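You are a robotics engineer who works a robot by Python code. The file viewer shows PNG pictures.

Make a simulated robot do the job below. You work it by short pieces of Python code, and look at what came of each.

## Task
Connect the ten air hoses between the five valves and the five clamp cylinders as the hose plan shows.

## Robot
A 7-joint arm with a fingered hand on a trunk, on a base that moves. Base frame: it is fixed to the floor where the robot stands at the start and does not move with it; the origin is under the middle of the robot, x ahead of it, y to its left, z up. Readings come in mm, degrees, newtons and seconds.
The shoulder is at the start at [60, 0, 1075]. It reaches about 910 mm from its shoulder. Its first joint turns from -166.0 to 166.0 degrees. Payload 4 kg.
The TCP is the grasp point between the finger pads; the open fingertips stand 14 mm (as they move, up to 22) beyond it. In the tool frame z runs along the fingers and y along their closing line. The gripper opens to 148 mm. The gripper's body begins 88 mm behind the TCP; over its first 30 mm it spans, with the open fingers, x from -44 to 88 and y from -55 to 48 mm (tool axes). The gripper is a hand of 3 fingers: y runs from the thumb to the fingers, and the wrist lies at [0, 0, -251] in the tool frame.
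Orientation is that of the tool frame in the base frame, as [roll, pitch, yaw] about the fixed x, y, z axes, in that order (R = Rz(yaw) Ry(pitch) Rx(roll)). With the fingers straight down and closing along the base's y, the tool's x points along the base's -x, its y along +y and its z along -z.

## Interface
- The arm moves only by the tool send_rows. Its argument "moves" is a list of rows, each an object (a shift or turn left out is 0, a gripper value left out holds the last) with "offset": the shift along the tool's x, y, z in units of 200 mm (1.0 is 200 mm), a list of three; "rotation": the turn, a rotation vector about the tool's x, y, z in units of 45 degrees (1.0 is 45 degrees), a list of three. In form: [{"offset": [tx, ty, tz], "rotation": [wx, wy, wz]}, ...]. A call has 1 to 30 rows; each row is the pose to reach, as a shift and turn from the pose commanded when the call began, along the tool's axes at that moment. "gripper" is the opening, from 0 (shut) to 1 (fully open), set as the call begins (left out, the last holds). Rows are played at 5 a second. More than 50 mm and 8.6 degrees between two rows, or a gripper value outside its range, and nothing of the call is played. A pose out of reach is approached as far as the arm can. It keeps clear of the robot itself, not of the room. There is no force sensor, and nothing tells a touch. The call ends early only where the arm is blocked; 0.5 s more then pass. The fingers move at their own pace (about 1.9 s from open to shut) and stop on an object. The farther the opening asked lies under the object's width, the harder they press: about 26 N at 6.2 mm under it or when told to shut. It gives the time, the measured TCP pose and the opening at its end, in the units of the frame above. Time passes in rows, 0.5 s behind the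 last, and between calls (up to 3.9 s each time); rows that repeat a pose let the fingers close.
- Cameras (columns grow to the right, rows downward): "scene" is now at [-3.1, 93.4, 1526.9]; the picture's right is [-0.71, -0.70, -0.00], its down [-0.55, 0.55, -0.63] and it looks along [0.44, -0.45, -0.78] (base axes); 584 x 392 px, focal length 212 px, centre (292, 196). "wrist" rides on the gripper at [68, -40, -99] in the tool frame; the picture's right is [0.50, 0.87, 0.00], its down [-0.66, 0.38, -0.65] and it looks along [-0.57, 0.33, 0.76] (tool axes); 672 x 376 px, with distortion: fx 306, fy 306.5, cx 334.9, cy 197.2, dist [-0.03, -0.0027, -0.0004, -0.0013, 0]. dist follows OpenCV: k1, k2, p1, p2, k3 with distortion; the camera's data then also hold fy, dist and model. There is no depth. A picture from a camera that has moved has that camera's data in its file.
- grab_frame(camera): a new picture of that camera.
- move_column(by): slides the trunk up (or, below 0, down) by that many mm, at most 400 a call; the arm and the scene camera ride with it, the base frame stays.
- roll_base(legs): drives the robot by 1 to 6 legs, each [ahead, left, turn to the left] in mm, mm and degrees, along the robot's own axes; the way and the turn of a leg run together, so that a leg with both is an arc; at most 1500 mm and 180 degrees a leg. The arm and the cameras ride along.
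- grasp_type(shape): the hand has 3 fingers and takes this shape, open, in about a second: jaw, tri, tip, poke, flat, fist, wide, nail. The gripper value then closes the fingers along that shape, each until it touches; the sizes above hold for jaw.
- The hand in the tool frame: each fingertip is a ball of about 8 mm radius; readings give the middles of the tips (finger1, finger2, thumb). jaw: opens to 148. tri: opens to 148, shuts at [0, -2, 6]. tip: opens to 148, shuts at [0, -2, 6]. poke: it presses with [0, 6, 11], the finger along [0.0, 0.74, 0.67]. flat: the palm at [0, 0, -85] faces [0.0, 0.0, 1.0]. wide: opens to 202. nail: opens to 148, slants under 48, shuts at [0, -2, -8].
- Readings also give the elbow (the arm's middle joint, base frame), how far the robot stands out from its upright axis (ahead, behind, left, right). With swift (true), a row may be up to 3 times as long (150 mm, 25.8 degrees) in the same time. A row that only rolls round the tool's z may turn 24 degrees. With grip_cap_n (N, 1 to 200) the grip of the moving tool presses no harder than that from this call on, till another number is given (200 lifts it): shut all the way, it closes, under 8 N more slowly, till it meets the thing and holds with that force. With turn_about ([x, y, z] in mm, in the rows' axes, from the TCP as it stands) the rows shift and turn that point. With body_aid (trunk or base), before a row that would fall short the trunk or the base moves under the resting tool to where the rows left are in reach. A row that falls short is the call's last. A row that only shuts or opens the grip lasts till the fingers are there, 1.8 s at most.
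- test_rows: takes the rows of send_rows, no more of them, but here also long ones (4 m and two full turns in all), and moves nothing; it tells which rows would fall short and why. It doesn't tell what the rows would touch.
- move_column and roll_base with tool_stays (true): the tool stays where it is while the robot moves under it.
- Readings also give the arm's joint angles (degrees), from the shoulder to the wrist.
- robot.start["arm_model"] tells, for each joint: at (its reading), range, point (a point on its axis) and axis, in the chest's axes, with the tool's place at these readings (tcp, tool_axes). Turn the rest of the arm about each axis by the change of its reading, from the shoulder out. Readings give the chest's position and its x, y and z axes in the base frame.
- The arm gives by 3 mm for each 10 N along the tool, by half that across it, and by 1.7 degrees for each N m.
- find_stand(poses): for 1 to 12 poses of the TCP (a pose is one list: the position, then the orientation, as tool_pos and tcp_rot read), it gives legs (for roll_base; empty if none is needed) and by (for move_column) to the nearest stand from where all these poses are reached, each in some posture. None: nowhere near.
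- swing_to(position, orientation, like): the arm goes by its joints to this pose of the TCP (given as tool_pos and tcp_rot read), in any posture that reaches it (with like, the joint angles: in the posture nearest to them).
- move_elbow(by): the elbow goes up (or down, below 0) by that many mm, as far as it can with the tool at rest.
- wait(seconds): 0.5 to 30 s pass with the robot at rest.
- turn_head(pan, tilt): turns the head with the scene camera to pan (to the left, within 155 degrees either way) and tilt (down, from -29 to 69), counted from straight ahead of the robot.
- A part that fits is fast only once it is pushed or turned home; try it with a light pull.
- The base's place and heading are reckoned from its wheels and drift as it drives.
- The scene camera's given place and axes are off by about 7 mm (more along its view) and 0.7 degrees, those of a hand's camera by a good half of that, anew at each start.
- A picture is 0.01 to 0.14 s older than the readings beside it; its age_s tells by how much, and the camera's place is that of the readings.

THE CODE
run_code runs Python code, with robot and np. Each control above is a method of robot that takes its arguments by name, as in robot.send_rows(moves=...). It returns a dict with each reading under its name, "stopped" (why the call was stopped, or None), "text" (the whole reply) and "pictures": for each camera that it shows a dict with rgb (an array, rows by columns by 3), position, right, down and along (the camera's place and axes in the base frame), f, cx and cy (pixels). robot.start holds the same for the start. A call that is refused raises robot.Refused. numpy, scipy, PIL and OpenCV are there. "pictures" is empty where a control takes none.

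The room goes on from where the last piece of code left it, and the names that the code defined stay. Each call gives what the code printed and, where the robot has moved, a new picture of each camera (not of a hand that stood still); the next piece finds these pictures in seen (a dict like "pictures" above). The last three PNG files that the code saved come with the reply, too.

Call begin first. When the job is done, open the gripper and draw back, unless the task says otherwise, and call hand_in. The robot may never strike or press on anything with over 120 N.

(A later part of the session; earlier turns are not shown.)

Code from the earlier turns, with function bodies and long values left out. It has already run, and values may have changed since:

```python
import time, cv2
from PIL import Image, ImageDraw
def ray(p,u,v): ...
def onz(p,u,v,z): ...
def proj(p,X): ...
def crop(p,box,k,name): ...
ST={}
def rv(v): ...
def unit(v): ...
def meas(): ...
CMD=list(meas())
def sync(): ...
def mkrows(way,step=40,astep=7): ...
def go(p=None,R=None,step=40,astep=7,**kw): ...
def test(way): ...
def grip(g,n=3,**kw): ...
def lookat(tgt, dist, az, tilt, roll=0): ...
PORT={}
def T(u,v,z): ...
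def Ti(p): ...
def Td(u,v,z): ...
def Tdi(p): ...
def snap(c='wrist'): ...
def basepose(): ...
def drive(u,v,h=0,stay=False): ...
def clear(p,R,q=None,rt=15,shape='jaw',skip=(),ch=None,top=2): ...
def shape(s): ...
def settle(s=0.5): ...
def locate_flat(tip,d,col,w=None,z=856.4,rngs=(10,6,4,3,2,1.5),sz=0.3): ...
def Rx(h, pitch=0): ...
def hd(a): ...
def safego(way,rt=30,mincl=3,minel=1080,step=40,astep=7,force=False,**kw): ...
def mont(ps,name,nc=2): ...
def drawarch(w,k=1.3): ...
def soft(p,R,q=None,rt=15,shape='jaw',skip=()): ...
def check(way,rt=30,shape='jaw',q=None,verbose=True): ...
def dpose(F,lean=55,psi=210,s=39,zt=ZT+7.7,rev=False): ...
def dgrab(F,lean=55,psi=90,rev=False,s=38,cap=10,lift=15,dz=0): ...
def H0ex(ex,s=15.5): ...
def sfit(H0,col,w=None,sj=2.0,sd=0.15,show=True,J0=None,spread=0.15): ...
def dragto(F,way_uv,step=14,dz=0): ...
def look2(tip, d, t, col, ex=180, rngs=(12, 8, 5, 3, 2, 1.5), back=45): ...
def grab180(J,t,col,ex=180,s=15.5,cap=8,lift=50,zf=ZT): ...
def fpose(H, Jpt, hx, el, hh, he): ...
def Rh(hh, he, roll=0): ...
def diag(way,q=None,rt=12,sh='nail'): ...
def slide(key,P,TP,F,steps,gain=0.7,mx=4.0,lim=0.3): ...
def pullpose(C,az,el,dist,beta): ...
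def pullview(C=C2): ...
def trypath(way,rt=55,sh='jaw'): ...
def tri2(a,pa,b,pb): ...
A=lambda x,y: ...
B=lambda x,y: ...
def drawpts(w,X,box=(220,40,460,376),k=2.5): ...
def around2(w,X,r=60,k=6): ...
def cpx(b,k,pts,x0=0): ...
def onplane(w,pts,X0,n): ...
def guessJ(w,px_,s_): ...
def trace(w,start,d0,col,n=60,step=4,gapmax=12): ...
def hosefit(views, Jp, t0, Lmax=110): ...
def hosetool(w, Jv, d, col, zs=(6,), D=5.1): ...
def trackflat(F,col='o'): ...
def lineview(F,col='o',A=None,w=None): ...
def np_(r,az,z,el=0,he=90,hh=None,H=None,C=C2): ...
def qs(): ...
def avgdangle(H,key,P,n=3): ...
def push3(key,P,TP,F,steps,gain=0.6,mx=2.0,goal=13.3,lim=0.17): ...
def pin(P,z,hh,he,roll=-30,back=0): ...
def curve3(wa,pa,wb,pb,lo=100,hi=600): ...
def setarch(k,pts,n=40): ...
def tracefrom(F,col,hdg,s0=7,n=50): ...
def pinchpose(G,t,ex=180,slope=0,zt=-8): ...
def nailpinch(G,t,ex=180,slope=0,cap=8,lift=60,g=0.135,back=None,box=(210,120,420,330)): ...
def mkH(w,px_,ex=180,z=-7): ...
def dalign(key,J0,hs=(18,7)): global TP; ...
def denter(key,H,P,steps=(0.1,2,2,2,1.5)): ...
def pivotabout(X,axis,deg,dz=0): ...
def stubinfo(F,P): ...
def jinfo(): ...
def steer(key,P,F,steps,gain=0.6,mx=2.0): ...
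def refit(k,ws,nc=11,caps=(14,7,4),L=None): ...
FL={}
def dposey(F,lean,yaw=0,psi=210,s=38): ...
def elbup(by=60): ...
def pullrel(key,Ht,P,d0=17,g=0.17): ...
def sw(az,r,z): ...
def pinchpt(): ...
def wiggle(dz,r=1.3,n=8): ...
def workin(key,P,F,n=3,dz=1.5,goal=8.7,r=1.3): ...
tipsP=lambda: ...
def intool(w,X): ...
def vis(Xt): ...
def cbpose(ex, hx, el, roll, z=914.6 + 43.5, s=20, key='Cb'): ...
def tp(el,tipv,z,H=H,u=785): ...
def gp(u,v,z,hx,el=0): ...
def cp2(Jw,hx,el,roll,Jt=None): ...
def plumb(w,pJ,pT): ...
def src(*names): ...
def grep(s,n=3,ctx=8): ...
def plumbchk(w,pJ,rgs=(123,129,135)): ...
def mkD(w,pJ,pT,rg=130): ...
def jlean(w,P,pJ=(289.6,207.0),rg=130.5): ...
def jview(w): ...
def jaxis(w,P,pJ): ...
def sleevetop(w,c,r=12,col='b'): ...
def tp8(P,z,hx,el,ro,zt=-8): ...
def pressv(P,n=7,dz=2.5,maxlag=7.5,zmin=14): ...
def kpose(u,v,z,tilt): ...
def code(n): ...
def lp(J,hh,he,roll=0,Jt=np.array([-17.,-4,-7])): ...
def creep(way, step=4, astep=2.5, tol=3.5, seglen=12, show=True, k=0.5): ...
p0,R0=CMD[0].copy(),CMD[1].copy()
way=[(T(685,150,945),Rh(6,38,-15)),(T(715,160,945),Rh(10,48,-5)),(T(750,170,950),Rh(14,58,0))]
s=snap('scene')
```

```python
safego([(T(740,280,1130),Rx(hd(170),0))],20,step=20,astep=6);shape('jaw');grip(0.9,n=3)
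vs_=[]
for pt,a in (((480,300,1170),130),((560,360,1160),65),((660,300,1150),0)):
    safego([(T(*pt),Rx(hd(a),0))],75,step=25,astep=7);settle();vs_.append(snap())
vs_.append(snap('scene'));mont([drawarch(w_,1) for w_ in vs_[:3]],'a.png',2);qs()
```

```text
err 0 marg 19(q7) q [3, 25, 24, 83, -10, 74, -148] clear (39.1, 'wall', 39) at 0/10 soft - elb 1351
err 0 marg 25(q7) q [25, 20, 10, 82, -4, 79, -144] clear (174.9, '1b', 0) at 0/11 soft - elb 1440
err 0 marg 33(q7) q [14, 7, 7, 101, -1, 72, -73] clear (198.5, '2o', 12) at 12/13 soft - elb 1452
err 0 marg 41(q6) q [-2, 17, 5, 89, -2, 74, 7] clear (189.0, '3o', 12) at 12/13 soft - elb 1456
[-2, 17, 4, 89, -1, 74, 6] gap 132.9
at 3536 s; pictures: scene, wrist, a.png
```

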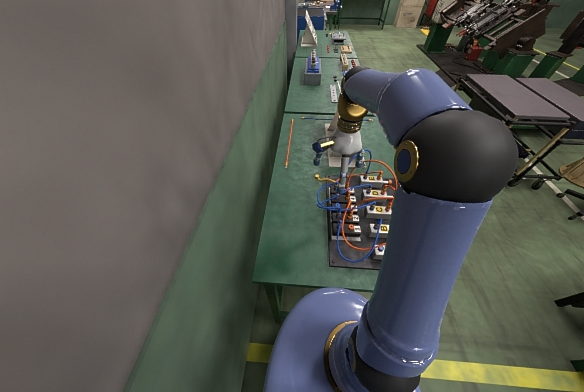

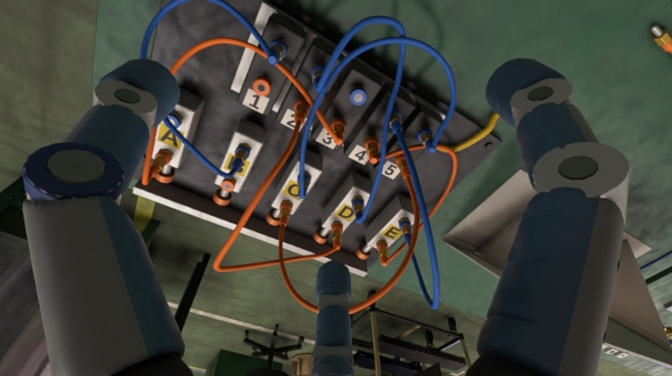

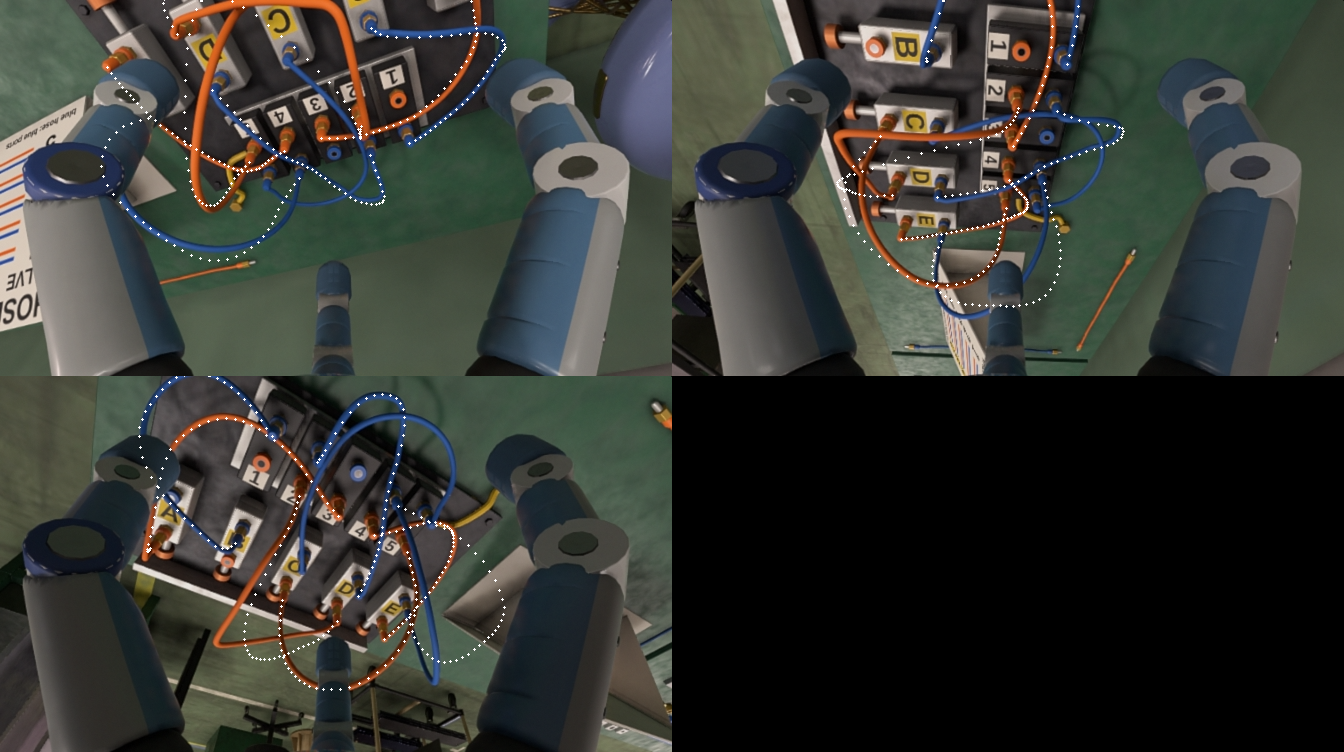

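```python
K_=Ti(tri2(vs_[1],(166,137),vs_[2],(218,269)) if True else 0) if False else None
def tri_(pairs):
    A_=np.zeros((3,3));b=np.zeros(3)
    for w_,px_ in pairs:
        o,d=ray(w_,*px_);d=unit(d);M=np.eye(3)-np.outer(d,d);A_+=M;b+=M@o
    X=np.linalg.solve(A_,b);print(Ti(X).round(),[np.round(proj(w_,X)[0]-px_,1).tolist() for w_,px_ in pairs]);return Ti(X)
K_=tri_([(vs_[1],(166,137)),(vs_[2],(218,269))])
setarch('Do2o',[(420,155,945),(405,165,965),(K_+[405,165,965])/2,K_+[-3,-12,-10],K_+[12,4,-2],(K_+[560,292,995])/2,(560,292,995),(577,295,945)])
setarch('Cb5b',[(482,245,944),(540,270,960),(600,285,970),(670,275,970),(700,225,962),(670,165,950),(622,145,944)])
setarch('Eb4b',[(482,65,945),(490,50,1000),(530,55,1065),(585,105,1070),(618,165,1010),(622,195,945)])
for k in ('Do2o','Cb5b','Eb4b','Db2b','Co5o'): refit(k,vs_,caps=(20,10,5) if k in ('Cb5b','Eb4b') else (8,4))
mont([drawarch(w_,1) for w_ in vs_[:3]],'a.png',2)
```

```text
[ 434.  309. 1056.] [[0.1, -0.3], [0.1, 0.2]]
Do2o len 391
Cb5b len 378
Eb4b len 371
Do2o cost 58 [[413, 175, 965], [413, 208, 987], [418, 242, 1008], [422, 274, 1032], [436, 307, 1052], [474, 315, 1056], [513, 308, 1043], [547, 302, 1021], [567, 296, 986], [577, 295, 945]]
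Cb5b cost 136 [[510, 258, 941], [547, 275, 942], [586, 286, 942], [626, 288, 943], [663, 277, 932], [689, 249, 919], [702, 211, 912], [692, 172, 916], [660, 150, 928], [622, 145, 944]]
Eb4b cost 210 [[482, 64, 977], [486, 61, 1020], [504, 70, 1056], [525, 96, 1080], [546, 127, 1098], [572, 158, 1094], [600, 171, 1065], [616, 185, 1029], [621, 192, 988], [622, 195, 945]]
Db2b cost 88 [[509, 164, 954], [549, 176, 952], [588, 190, 942], [621, 205, 922], [656, 213, 904], [691, 232, 902], [704, 260, 925], [689, 289, 947], [654, 297, 961], [620, 295, 944]]
Co5o cost 71 [[419, 243, 975], [423, 237, 1016], [436, 227, 1053], [459, 212, 1083], [490, 190, 1097], [524, 169, 1088], [550, 152, 1062], [567, 144, 1026], [574, 143, 985], [577, 145, 945]]
at 3536 s; pictures: a.png
```

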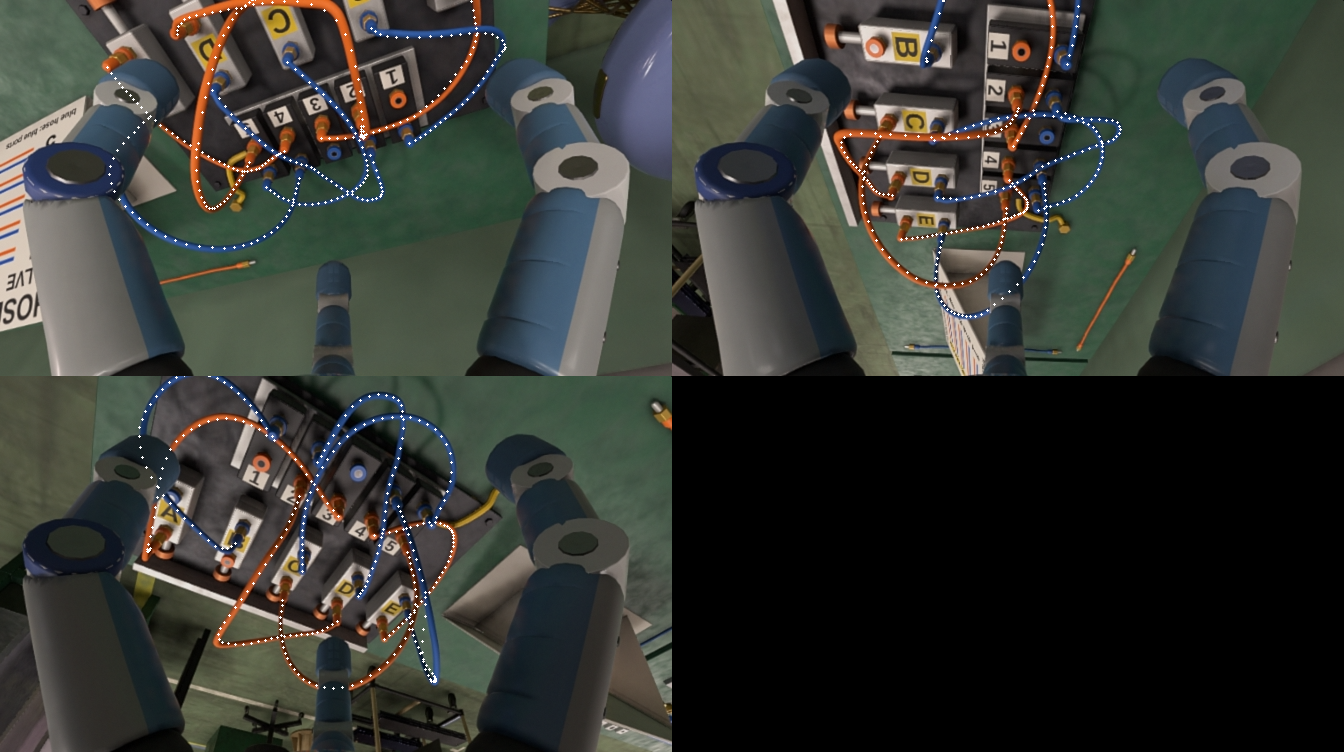

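```python
grip(0.15,n=5);print(basepose(),FL.keys(),Ti(FL['O3']['tip']),Tdi(FL['O3']['d']))
safego([(T(720,320,1150),Rx(hd(0),0))],20,step=30)
b=basepose();drive(b[0][0],b[0][1]-28,-90)
safego([(T(790,220,1060),Rx(hd(-40),0))],20,step=30,astep=8);elbup(40)
safego([(T(810,190,1020),Rx(hd(-95),0))],20,step=30,astep=8);elbup(40)
F0=FL['O3']
for lean,yaw in ((42,0),(45,10),(48,10),(48,0)):
    p,R=dposey(F0,lean,yaw,psi=210,s=33);print(lean,yaw)
    q=diag([(T(830,80,950),dposey(F0,28,yaw,psi=210)[1]),(p+[0,0,32]+55*hd(95),R),(p,R)],rt=20,sh='jaw')
```

```text
(array([616.2, 810.7]), np.float64(-90.0492141835918)) dict_keys(['B3', 'B1', 'O3']) [856.4 -24.3 855.6] [-0.  1.  0.]
err 0 marg 41(q6) q [-8, 15, 7, 92, -2, 73, 15] clear (155.0, 'wall', 40) at 2/3 soft - elb 1458
STOPPED: stopped in leg 1: the robot was blocked (the scanner: something stands in the base's way); the commanded pose is now the measured one
base (array([617. , 794.1]), np.float64(-89.9492141835918)) [542.0, 333.0, 334.0, 296.0]
err 0 marg 43(q6) q [-18, 36, 1, 75, 0, 68, 59] clear (75.3, 'wall', 40) at 8/9 soft - elb 1397
[-18, 36, 0, 76, 0, 68, 58] gap 23.1
elbow [ 691.  519. 1394.]
err 0 marg 47(q6) q [-26, 45, -11, 67, 8, 68, 110] clear (75.2, 'wall', 40) at 0/11 soft - elb 1357
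[-26, 46, -11, 66, 9, 69, 109] gap 23.1
elbow [ 725.  489. 1354.]
42 0
[830.  80. 950.] wr [ 828.  198. 1172.] [-27, 53, -10, 72, -5, 30, 85] err 0 (45.9, 'wall', 40) [(106, 'Cb5b', 19), (147, 'Db2b', 19)]
[852.  -3. 897.] wr [ 849.  164. 1084.] [-30, 70, -18, 55, -6, 18, 94] err 0 (24.2, 'wall', 40) [(143, 'Cb5b', 36), (180, 'Db2b', 52)]
[857. -58. 865.] wr [ 854.  110. 1052.] [-23, 88, -13, 21, -8, 32, 91] err 12 (-3.9, 'table', 12) [(120, 'Db2b', 50), (146, 'Cb5b', 51)]
45 10
[830.  80. 950.] wr [ 807.  196. 1172.] [-21, 51, -3, 74, -4, 27, 72] err 0 (49.8, 'wall', 40) [(105, 'Cb5b', 19), (150, 'Db2b', 19)]
[852.  -3. 897.] wr [ 818.  171. 1075.] [-25, 67, -9, 62, -4, 7, 77] err 0 (28.0, 'table', 12) [(126, 'Cb5b', 36), (156, 'Eb4b', 39)]
[857. -58. 865.] wr [ 823.  116. 1043.] [-20, 86, -6, 26, -4, 23, 74] err 0 (-4.0, 'table', 12) [(112, 'Db2b', 51), (132, 'Eb4b', 52)]
48 10
[830.  80. 950.] wr [ 807.  196. 1172.] [-21, 51, -3, 74, -4, 27, 72] err 0 (49.8, 'wall', 40) [(105, 'Cb5b', 19), (150, 'Db2b', 19)]
[852.  -3. 897.] wr [ 816.  181. 1065.] [-26, 66, -12, 66, -4, 1, 78] err 0 (27.9, 'table', 12) [(121, 'Cb5b', 36), (145, 'Db2b', 39)]
[857. -57. 865.] wr [ 821.  126. 1033.] [-21, 83, -8, 35, -4, 15, 76] err 0 (-4.1, 'table', 12) [(117, 'Db2b', 51), (129, 'Cb5b', 53)]
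48 0
[830.  80. 950.] wr [ 828.  198. 1172.] [-27, 53, -10, 72, -5, 30, 85] err 0 (45.9, 'wall', 40) [(106, 'Cb5b', 19), (147, 'Db2b', 19)]
[852.  -3. 897.] wr [ 849.  184. 1065.] [-36, 70, -26, 62, -5, 7, 100] err 0 (24.5, 'wall', 40) [(134, 'Cb5b', 36), (164, 'Db2b', 39)]
[857. -57. 865.] wr [ 853.  129. 1033.] [-26, 88, -21, 26, -5, 23, 97] err 0 (-4.1, 'table', 12) [(121, 'Db2b', 51), (142, 'Cb5b', 52)]
at 3548 s; pictures: scene, wrist
```

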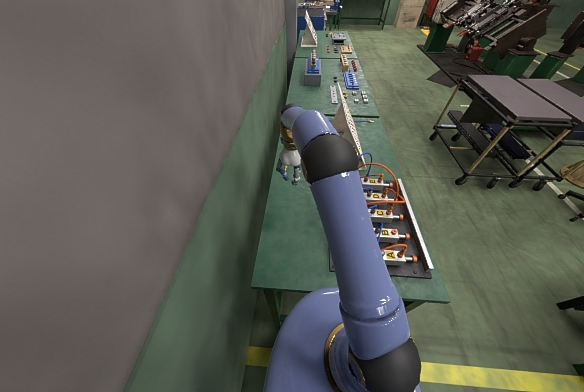

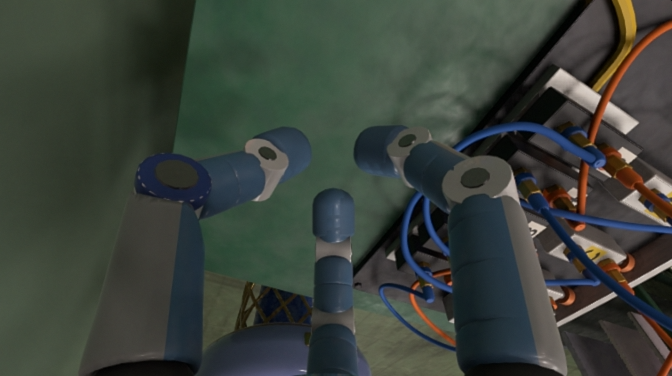

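```python
grip(0.135,n=2);p,R=dposey(F0,45,10,psi=210,s=33)
safego([(T(825,80,950),dposey(F0,28,10,psi=210)[1]),(p+[0,0,32]+55*hd(97),R)],20,step=20);settle();w=snap()
F1=locate_flat(F0['tip'],F0['d'],'o',w=w,z=856.4,rngs=(14,10,8,5,3,2,1.5),sz=0.5);Image.fromarray(F1['img']).save('b.png');print(Tdi(meas()[0]-CMD[0]));qs()
```

```text
err 0 marg 50(q6) q [-24, 66, -9, 63, -4, 7, 77] clear (28.0, 'table', 12) at 15/16 soft - elb 1248
plug [859.7 -29.1 855.3] [  0.8 100.    0.9] score 55.3 70
[ 0.1 -0.2  0.3]
[-24, 66, -9, 63, -3, 7, 75] gap 20.2
at 3553 s; pictures: scene, wrist, b.png
```

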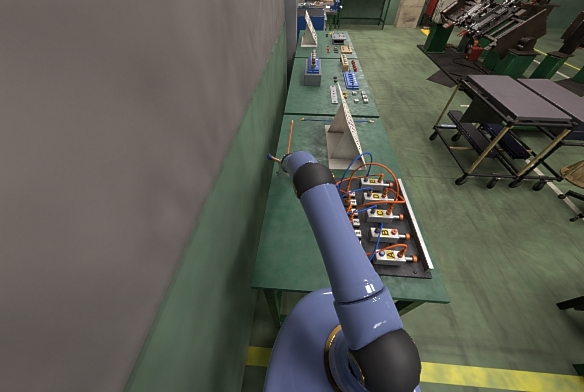

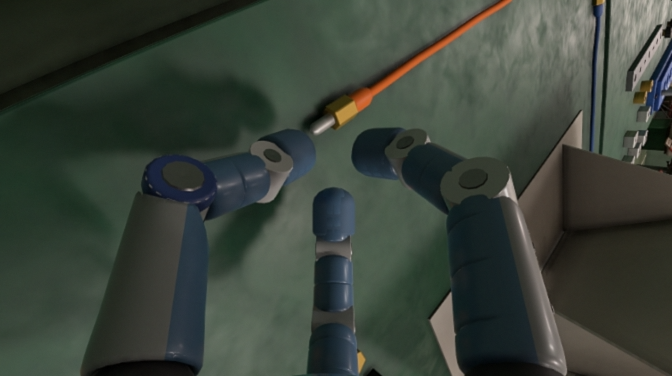

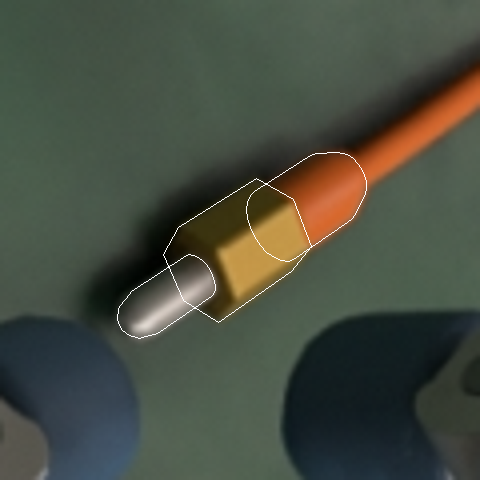

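```python
M=F1['tip']-34*F1['d'];d=rv([0,0,10])@unit(F1['d']*[1,1,0]);Fy=dict(tip=M+34*d,d=d)
p,R=dpose(Fy,46,210,s=34,rev=True);safego([(p+[0,0,25],R)],18,step=10);print(test([(p,R)]).split('\n')[0]);print(Tdi(meas()[0]-CMD[0]))
w2=dgrab(Fy,46,210,rev=True,s=34,cap=9,lift=1.5,dz=0.3);qs()
```

```text
err 0 marg 23(q4) q [-21, 85, -10, 25, -2, 25, 76] clear (21.7, 'table', 12) at 2/3 soft - elb 1141
every row is in reach
[ 0.7  0.8 -0.2]
lag [0.3 0.7 2.7] [[15.0, 9.0, 5.4], [-14.6, 9.5, 6.2], [-0.6, -16.6, 5.7]]
(8.9, [[3.5, 1.7, 3.0], [-8.9, 7.4, 3.7], [-0.1, -10.0, 5.3]])
lag [1.5 1.1 0.5]
8.9 [[2.3, 2.6, 2.8], [-9.8, 6.4, 4.7], [-0.1, -10.0, 5.3]]
[-21, 90, -10, 18, -2, 27, 76] gap 8.9
at 3560 s; pictures: scene, wrist, a.png
```

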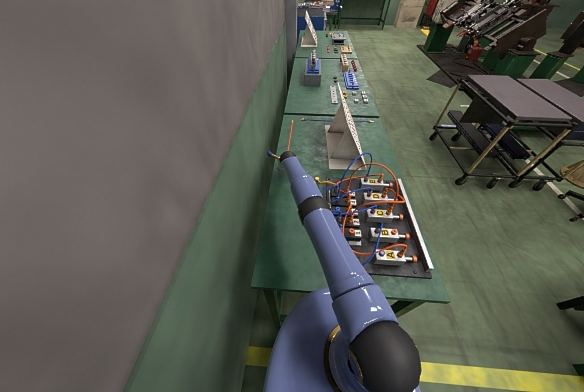

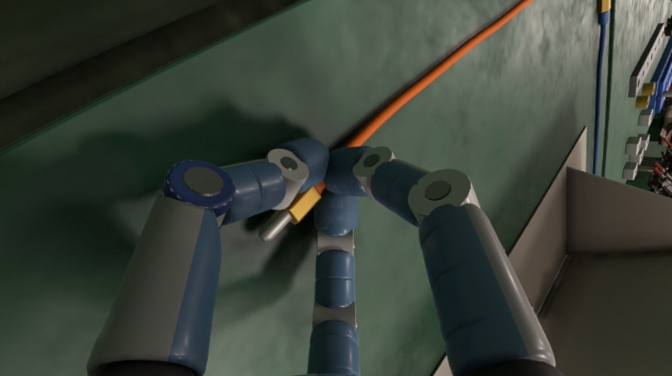

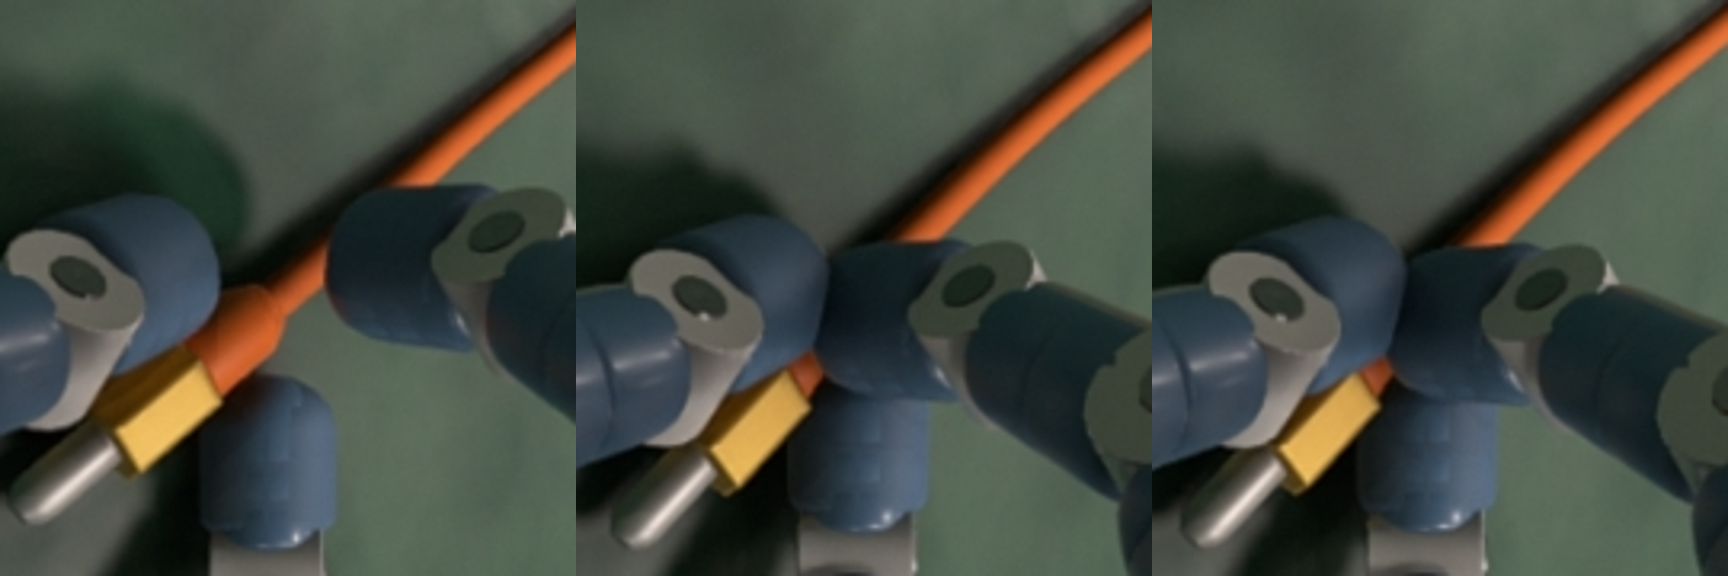

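```python
F1['tip'][2]=T(0,0,855.5)[2];ws=dragto(F1,[(855,20),(845,90)],step=8,dz=0);F1['tip']=T(845,90,855.5);qs()
if ST['finger_gap']>3:
    ws+=dragto(F1,[(830,200)],step=10);F1['tip']=T(830,200,855.5);qs()
    print(check([(CMD[0]+Td(-10,110,0),CMD[1])],13,'jaw'))
mont(ws,'a.png',2)
```

```text
err 0 marg 40(q2) q [-26, 72, -13, 57, -2, 6, 80] clear (0.3, 'table', 12) at 0/2 soft - elb 1181
7.5 [[2.3, 2.6, 2.8], [-9.0, 8.1, 5.0], [-0.1, -10.0, 5.3]]
err 0 marg 49(q2) q [-33, 62, -17, 82, 0, -7, 81] clear (0.3, 'table', 12) at 0/3 soft - elb 1236
7.4 [[2.3, 2.6, 2.8], [-9.0, 8.1, 5.0], [-0.1, -10.0, 5.3]]
[-32, 62, -17, 82, 1, -7, 80] gap 7.4
err 0 marg 38(q4) q [-42, 53, -21, 109, 5, -23, 80] clear (0.3, 'table', 12) at 0/5 soft - elb 1284
6.9 [[2.1, 1.6, 3.7], [-8.8, 7.8, 4.0], [-0.1, -10.0, 5.3]]
[-43, 53, -22, 109, 4, -23, 83] gap 6.9
err 0 marg 17(q4) q [-54, 48, -24, 130, 11, -36, 82] clear (0.3, 'table', 12) at 0/5 soft - elb 1327
(np.float64(3.6176762229084374e-06), np.float64(16.852042106799985), 0.3, np.float64(1327.376635036834), array([-53.7,  47.8, -23.5, 130.1,  11.3, -35.8,  82.5]), 58)
at 3567 s; pictures: scene, wrist, a.png
```

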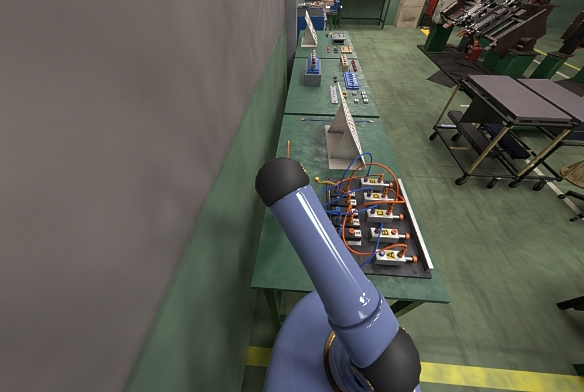

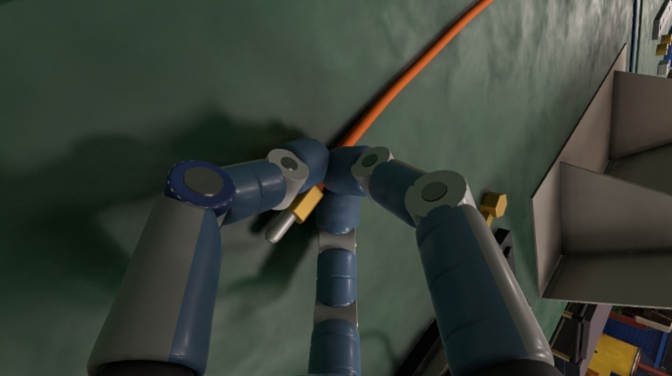

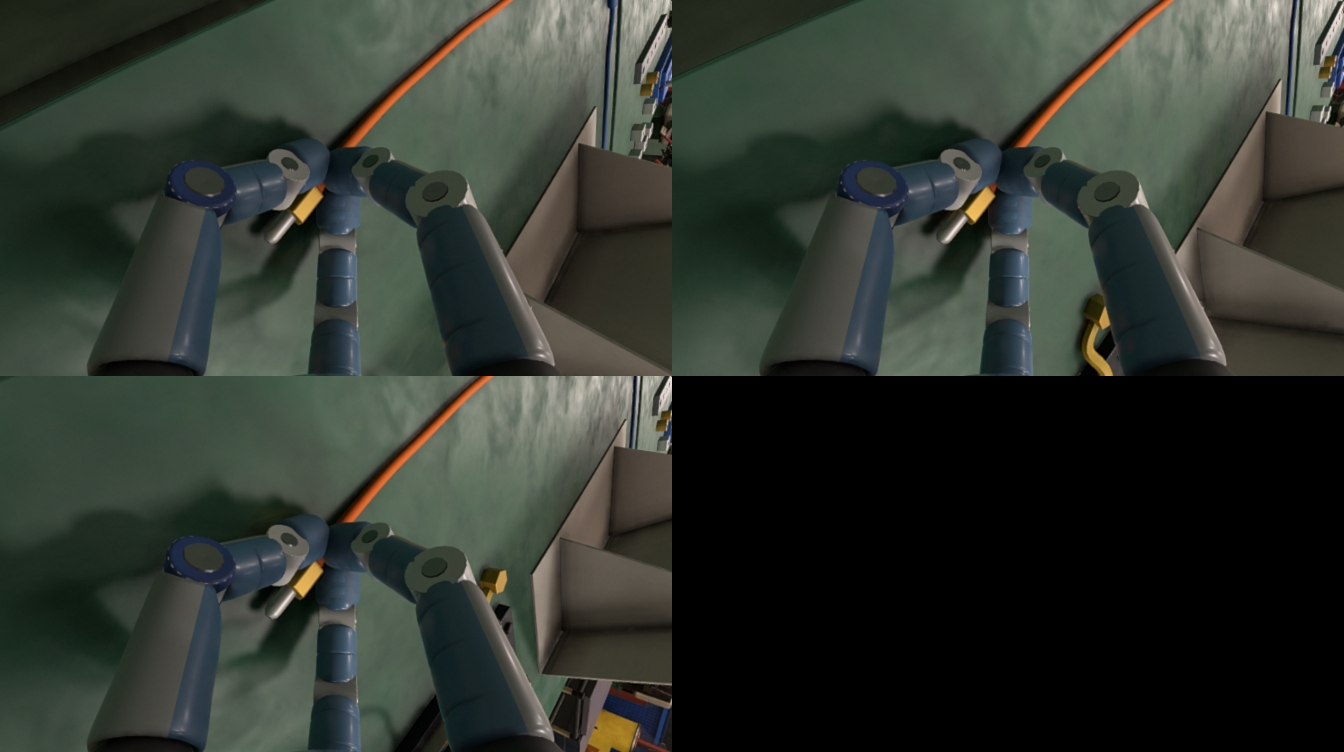

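```python
ws=dragto(F1,[(815,275)],step=10);F1['tip']=T(815,275,855.5);print(clear(*meas(),np.array(ST['joint angles']),13,'jaw',top=3))
go(CMD[0]+[0,0,1.5],step=2);grip(0.135,n=4);go(CMD[0]+[0,0,30],step=8)
safego([(T(805,240,930),Rx(hd(-90),0))],20,step=20,astep=5);elbup(60)
for key in ('1o','Bo'):
    Pk=PORT[key]+Td(-2.5,0,0)
    for hh in ((0,20,40,55,70,90,110,125) if key=='1o' else (150,165,180,195)):
        o=[]
        for he in (0,12):
            p_,R_=lp(Pk+[0,0,32],hh,he);o+=[clear(p_,R_,None,12,'nail',skip=(key,),top=1)[0],soft(p_,R_,None,12,'nail')[0]]
        p_,R_=pin(Pk,19,hh,20,-29,3);o+=[clear(p_,R_,None,16,'nail',skip=(key,),top=1)[0],soft(p_,R_,None,16,'nail')[0]]
        print(key,hh,o)
```

```text
err 0 marg 22(q4) q [-49, 49, -23, 125, 7, -33, 82] clear (0.3, 'table', 12) at 0/4 soft - elb 1327
6.0 [[2.1, 1.6, 3.7], [-8.1, 7.7, 5.4], [-0.1, -10.0, 5.3]]
[(1.2, 'table', 24), (31.2, 'apron', 24), (71.1, 'wall', 40)]
err 0 marg 23(q4) q [-36, 46, -23, 87, 21, 52, 96] clear (31.7, 'table', 12) at 0/12 soft - elb 1356
[-28, 44, -10, 87, 9, 50, 104] gap 19.8
elbow [ 732.  501. 1361.]
1o 0 [(4.3, '2b', 33), (-10, 'Bb1b', 21), (8.3, '1b', 21), (-3, 'Bb1b', 21), (-14.8, '2b', 31), (-9, 'Ao3o', 29)]
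1o 20 [(6.2, '2b', 31), (3, 'Bb1b', 22), (12.2, '2b', 31), (9, 'Bb1b', 21), (-1.0, '2b', 31), (-4, 'Ao3o', 29)]
1o 40 [(6.2, '1b', 30), (11, 'Bb1b', 30), (12.0, '1b', 30), (17, 'Bb1b', 30), (-6.8, '1b', 30), (-2, 'Ao3o', 27)]
1o 55 [(4.7, '1b', 31), (6, 'Bb1b', 30), (9.7, '1b', 29), (12, 'Bb1b', 30), (-14.7, '1b', 29), (-1, 'Bb1b', 30)]
1o 70 [(5.2, '1b', 30), (8, 'Bb1b', 29), (9.0, '1b', 29), (11, 'Bb1b', 29), (-10.5, '1b', 29), (-10, 'Bb1b', 30)]
1o 90 [(7.1, 'valves', 19), (-11, 'Bb1b', 36), (10.2, '1b', 27), (9, 'Bb1b', 36), (1.0, '1b', 27), (-1, 'Bb1b', 30)]
1o 110 [(7.1, 'valves', 19), (-31, 'Bb1b', 36), (14.3, '1b', 27), (-10, 'Bb1b', 36), (12.6, '1b', 27), (-14, 'Bb1b', 36)]
1o 125 [(-0.2, 'Ab', 36), (-35, 'Ao3o', 36), (15.6, 'valves', 19), (-19, 'Ao3o', 36), (12.5, 'Bb', 19), (-22, 'Ao3o', 36)]
Bo 150 [(15.1, 'padB', 19), (19, 'Ao3o', 31), (21.7, 'Ao', 31), (20, 'Ao3o', 31), (9.4, 'Ao', 31), (20, 'Ao3o', 31)]
Bo 165 [(16.0, 'padB', 19), (30, 'Ao3o', 31), (23.4, 'padB', 19), (31, 'Ao3o', 31), (19.4, 'cylB', 15), (32, 'Ao3o', 31)]
Bo 180 [(17.2, 'cylB', 18), (40, 'Do2o', 6), (23.9, 'cylB', 18), (28, 'Do2o', 7), (20.8, 'cylB', 15), (46, 'Ao3o', 30)]
Bo 195 [(18.0, 'cylB', 18), (31, 'Do2o', 7), (24.1, 'cylB', 18), (21, 'Do2o', 7), (20.5, 'cylB', 27), (34, 'Co5o', 19)]
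at 3576 s; pictures: scene, wrist
```

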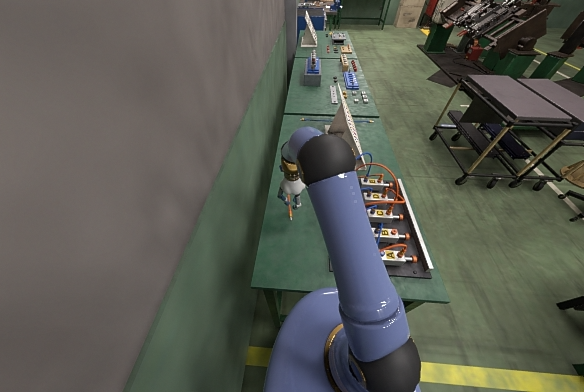

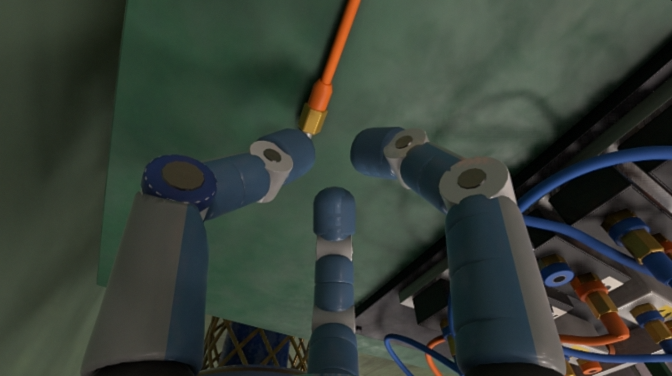

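```python
go(CMD[0]+[0,0,40],step=15);b=basepose();drive(b[0][0],815,-90)
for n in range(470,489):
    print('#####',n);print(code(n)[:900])
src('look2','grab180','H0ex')
```

```text
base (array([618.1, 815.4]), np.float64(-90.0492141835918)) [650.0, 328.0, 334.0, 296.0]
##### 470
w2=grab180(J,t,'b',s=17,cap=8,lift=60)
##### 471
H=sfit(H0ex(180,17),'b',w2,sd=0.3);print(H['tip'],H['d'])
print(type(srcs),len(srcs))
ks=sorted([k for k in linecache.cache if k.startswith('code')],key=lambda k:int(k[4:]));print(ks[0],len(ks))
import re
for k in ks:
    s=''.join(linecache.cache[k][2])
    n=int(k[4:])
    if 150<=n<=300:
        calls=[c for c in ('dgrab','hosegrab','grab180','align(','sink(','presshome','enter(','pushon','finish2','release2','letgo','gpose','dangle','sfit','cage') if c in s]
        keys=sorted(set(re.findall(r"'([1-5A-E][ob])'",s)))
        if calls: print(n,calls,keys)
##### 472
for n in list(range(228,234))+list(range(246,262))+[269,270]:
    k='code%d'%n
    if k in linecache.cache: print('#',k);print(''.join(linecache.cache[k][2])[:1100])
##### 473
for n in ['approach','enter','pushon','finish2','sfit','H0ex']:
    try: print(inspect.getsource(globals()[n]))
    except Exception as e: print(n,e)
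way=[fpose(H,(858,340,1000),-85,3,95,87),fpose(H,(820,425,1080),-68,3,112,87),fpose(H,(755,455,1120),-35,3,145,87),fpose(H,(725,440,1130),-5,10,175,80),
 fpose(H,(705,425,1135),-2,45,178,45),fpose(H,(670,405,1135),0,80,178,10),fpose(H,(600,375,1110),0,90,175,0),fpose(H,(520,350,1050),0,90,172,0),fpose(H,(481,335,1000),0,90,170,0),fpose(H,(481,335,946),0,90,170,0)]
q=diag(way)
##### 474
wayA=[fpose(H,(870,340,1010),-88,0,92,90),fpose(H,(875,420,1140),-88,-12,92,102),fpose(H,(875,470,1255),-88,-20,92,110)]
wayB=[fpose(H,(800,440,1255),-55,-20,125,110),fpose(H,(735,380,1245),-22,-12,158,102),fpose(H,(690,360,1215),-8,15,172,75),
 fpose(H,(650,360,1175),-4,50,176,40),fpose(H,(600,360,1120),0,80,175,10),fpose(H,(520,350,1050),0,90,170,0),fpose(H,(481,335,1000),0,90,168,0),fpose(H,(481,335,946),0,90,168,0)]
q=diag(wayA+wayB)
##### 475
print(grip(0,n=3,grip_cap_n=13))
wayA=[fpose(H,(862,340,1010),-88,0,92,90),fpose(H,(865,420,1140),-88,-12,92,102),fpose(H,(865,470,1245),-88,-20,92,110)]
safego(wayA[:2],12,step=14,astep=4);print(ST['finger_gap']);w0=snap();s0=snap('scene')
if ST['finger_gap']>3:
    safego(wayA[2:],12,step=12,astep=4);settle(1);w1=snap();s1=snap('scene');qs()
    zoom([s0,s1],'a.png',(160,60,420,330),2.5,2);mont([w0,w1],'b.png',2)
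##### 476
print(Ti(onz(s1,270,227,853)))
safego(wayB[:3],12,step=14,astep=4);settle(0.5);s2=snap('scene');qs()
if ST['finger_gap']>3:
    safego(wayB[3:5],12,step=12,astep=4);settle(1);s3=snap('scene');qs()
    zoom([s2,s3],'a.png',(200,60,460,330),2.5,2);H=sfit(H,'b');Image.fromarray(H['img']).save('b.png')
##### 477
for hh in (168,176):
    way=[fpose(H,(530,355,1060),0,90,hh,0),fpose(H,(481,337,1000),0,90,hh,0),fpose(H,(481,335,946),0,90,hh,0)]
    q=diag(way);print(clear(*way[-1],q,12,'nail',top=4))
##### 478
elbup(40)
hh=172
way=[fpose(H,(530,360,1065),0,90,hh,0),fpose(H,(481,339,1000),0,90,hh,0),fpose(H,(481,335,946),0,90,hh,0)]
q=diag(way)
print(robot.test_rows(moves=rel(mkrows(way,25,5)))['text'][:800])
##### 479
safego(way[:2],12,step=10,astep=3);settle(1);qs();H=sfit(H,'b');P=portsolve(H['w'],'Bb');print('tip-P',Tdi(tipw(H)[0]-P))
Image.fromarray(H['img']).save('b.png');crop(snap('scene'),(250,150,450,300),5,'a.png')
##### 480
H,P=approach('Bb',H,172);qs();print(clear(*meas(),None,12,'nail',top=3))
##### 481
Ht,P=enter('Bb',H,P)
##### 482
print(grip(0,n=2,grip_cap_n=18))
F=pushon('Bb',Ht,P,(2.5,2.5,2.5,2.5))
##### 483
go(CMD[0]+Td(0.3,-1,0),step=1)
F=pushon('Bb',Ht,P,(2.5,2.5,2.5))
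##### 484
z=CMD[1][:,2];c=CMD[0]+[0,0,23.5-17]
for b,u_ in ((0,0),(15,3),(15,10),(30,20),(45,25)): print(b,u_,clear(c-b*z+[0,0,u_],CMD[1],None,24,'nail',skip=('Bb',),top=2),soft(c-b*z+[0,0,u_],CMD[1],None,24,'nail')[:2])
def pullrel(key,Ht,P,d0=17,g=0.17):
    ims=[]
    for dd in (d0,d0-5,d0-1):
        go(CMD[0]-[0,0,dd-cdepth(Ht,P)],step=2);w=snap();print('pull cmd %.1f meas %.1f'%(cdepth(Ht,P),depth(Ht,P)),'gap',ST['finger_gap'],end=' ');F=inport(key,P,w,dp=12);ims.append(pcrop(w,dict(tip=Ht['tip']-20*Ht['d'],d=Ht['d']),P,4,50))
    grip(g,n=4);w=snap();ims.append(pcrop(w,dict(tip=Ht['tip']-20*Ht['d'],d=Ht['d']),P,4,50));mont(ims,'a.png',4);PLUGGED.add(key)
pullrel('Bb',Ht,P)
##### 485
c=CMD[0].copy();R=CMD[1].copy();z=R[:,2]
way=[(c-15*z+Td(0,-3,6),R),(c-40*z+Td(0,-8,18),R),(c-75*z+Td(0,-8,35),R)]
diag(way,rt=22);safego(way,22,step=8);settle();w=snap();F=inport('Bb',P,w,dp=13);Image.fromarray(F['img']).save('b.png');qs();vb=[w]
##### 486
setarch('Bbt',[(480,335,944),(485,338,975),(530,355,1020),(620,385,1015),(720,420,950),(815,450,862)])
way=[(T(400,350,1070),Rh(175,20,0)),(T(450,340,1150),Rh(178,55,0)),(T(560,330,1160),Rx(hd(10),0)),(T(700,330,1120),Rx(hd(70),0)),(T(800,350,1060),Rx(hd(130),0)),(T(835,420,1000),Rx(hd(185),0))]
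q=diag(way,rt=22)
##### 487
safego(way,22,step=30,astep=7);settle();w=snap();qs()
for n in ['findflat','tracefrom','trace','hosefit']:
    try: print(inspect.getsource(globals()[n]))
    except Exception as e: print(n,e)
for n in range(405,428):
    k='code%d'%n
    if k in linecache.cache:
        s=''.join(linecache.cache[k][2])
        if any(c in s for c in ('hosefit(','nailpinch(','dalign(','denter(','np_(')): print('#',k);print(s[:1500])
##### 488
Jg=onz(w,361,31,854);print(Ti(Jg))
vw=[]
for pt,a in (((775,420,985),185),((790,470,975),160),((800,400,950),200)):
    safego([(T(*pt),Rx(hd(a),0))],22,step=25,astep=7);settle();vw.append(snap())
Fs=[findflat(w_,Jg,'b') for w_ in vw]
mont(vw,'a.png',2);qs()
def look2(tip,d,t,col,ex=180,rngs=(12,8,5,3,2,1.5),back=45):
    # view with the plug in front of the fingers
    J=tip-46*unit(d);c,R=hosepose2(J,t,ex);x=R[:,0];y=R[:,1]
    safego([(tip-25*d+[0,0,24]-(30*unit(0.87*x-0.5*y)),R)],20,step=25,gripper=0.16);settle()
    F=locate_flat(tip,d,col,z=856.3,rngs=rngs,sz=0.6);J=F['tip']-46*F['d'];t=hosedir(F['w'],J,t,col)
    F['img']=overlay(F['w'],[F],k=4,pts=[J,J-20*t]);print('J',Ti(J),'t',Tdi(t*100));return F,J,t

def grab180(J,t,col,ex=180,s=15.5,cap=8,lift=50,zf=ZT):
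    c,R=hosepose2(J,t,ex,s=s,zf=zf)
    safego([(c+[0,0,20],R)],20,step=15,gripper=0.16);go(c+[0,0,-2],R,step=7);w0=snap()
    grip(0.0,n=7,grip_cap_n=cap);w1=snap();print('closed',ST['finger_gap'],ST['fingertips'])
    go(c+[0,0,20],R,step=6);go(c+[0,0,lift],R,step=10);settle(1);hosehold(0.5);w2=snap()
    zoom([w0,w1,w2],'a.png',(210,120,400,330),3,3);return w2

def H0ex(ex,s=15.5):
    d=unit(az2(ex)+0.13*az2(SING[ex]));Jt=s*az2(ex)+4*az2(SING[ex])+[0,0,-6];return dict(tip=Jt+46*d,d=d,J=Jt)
at 3578 s; pictures: scene, wrist
```

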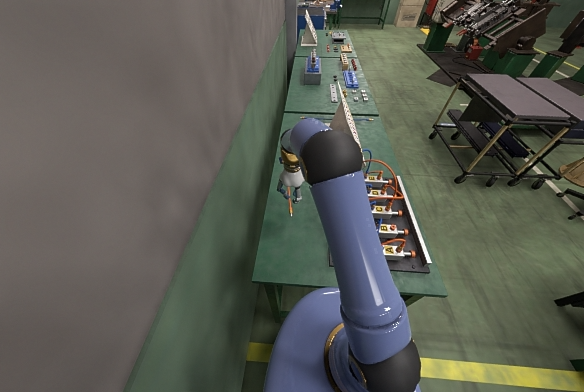

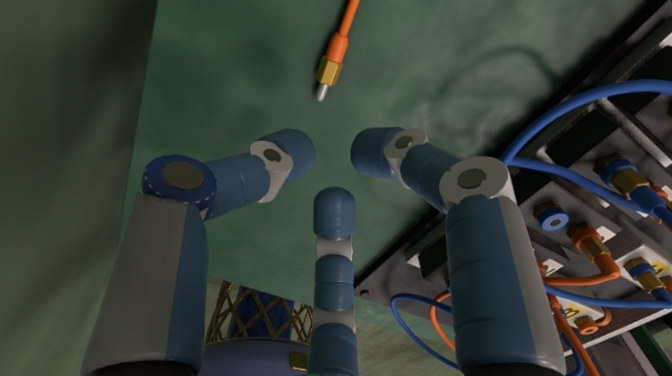

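```python
w=snap();tip0=onz(w,320,100,856);print(Ti(tip0));shape('nail');grip(0.16,n=4)
F,J,t=look2(tip0,hd(102),hd(96),'o');Image.fromarray(F['img']).save('b.png');qs()
if F['score']>40:
    w2=grab180(J,t,'o',s=17,cap=8,lift=60);H=sfit(H0ex(180,17),'o',w2,sd=0.3)
```

```text
[805.5 274.3 855.1]
err 0 marg 55(q4) q [-26, 47, -8, 92, 9, 42, 98] clear (29.6, 'table', 0) at 3/4 soft - elb 1348
plug [807.2 274.2 856.6] [-16.5  98.6   0.9] score 92.2 118
hose not seen
J [814.8 228.8 856.2] t [-10.5  99.5   0. ]
[-26, 46, -8, 93, 9, 41, 98] gap 23.0
err 0 marg 60(q2) q [-25, 58, -8, 72, 9, 51, 98] clear (19.2, 'table', 0) at 2/3 soft - elb 1295
closed 4.0 [[9.5, 6.0, -7.0], [-8.1, 5.2, -7.8], [-0.5, -10.8, -7.6]]
gap 3.6 [[9.5, 6.0, -7.0], [-8.1, 5.2, -7.8], [-0.5, -10.8, -7.6]]
hold tip [-62.1  -8.7  -3.9] J [-16.4  -3.3  -4.6] d [-99.3 -11.7   1.5] world [  1.  100.   -2.1] score 71.3 91 sd [0.5 0.1 0.4] gap 3.6
at 3591 s; pictures: scene, wrist, b.png, a.png
```

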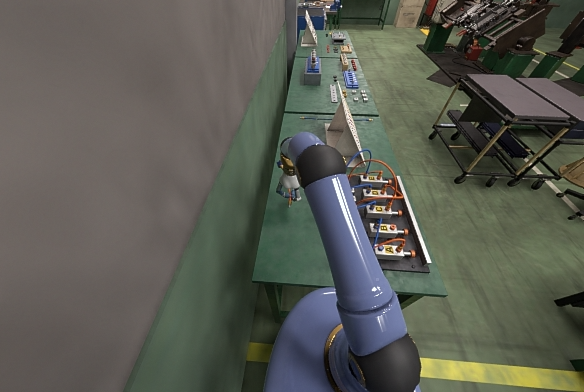

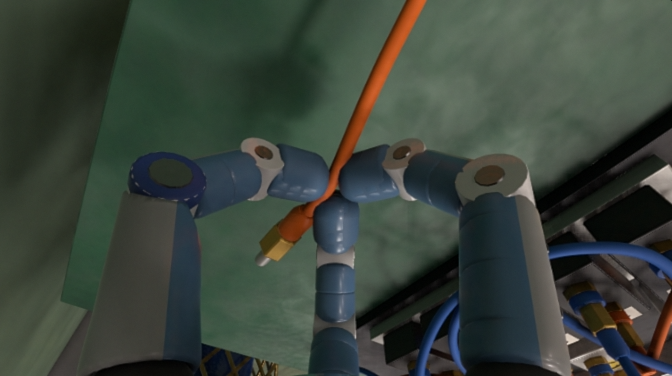

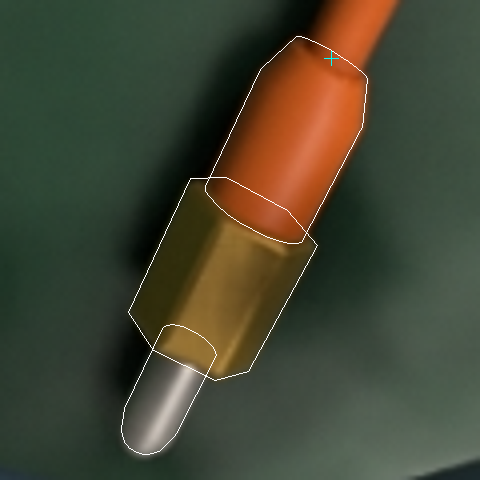

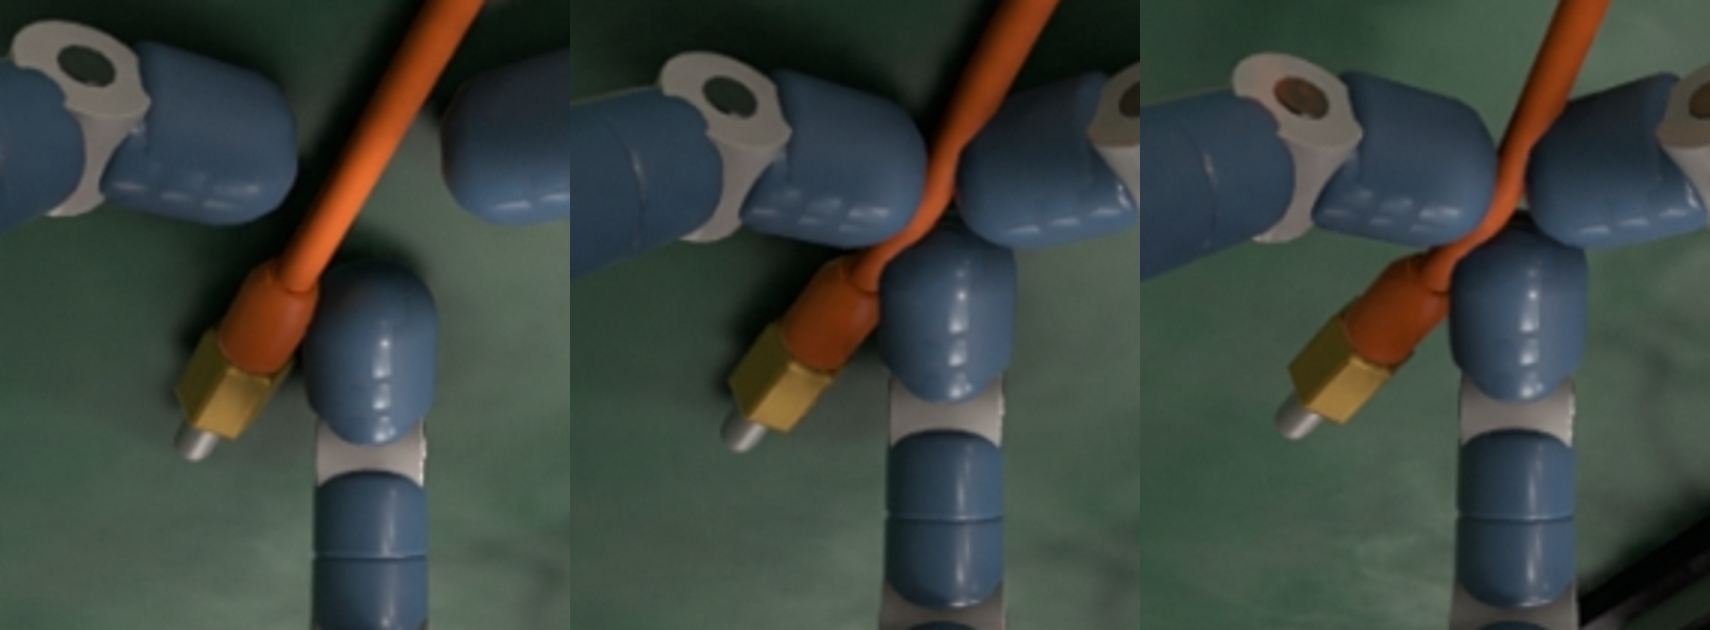

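```python
print(grip(0,n=3,grip_cap_n=11));H=sfit(H,'o',sd=0.3)
wayA=[fpose(H,(830,320,1000),-87,0,93,90),fpose(H,(850,410,1130),-88,-12,92,102),fpose(H,(860,470,1240),-88,-20,92,110)]
wayB=[fpose(H,(800,450,1250),-55,-20,125,110),fpose(H,(735,400,1240),-22,-12,158,102),fpose(H,(690,385,1210),-8,15,172,75),
 fpose(H,(650,380,1170),-2,50,176,40),fpose(H,(590,378,1120),2,80,175,10),fpose(H,(500,368,1065),0,90,174,0),fpose(H,(440,350,1020),0,90,174,0),fpose(H,(418,336,990),0,90,174,0),fpose(H,(418,335,946),0,90,174,0)]
q=diag(wayA+wayB)
```

```text
(3.2, [[9.5, 6.0, -7.0], [-8.1, 5.2, -7.8], [-0.5, -10.8, -7.6]])
hold tip [-61.6  -9.3  -3.8] J [-16.   -3.7  -5.1] d [-99.2 -12.1   2.7] world [ 1.5 99.9 -3.4] score 70.3 88 sd [0.5 0.1 0.4] gap 3.2
[829. 304. 994.] wr [ 829.  297. 1245.] [-32, 34, -9, 91, 7, 56, 100] err 0 (65.6, 'wall', 40) [(126, 'Db2b', 3), (145, 'Cb5b', 3)]
[ 849.  395. 1121.] wr [ 851.  336. 1365.] [-35, 23, -8, 88, 9, 82, 106] err 0 (46.4, 'wall', 40) [(233, 'Db2b', 3), (263, 'Cb5b', 3)]
[ 859.  457. 1229.] wr [ 862.  364. 1463.] [-37, 17, -6, 78, 12, 104, 113] err 0 (36.0, 'wall', 40) [(304, 'Bb1b', 42), (330, 'Ao3o', 42)]
[ 806.  438. 1239.] wr [ 859.  363. 1473.] [-34, 17, -3, 76, -1, 108, 79] err 0 (41.2, 'wall', 40) [(304, 'Bb1b', 42), (324, 'Db2b', 3)]
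[ 748.  393. 1231.] wr [ 802.  371. 1475.] [-27, 11, -2, 84, -9, 95, 41] err 0 (96.1, 'wall', 40) [(286, 'Do2o', 15), (293, 'Eb4b', 15)]
[ 707.  381. 1209.] wr [ 649.  389. 1453.] [-14, 1, -9, 100, 14, 76, 3] err 0 (195.2, 'wall', 40) [(229, 'Do2o', 15), (242, 'Eb4b', 19)]
[ 665.  378. 1179.] wr [ 477.  391. 1345.] [2, 10, -21, 110, 49, 85, -43] err 0 (212.5, '1b', 15) [(151, 'Do2o', 19), (192, 'Eb4b', 19)]
[ 598.  376. 1135.] wr [ 353.  397. 1185.] [20, 34, -21, 108, 63, 108, -69] err 0 (152.7, '2o', 19) [(65, 'Do2o', 19), (127, 'Bb1b', 19)]
[ 505.  366. 1081.] wr [ 256.  392. 1088.] [40, 52, -6, 91, 59, 114, -69] err 0 (82.7, 'Bb', 19) [(14, 'Do2o', 19), (61, 'Bb1b', 19)]
[ 445.  348. 1036.] wr [ 196.  374. 1043.] [50, 65, 4, 72, 53, 114, -61] err 1 (67.7, 'Bb', 15) [(18, 'Do2o', 2), (55, 'Ao3o', 30)]
[ 423.  334. 1006.] wr [ 174.  360. 1013.] [53, 73, 10, 60, 50, 114, -56] err 1 (53.8, 'Bo', 18) [(21, 'Do2o', 3), (52, 'Ao3o', 30)]
[423. 333. 962.] wr [174. 359. 969.] [53, 80, 9, 55, 49, 114, -57] err 0 (17.1, 'Bo', 15) [(37, 'Ao3o', 31), (46, 'Do2o', 6)]
at 3592 s; pictures: scene, wrist
```

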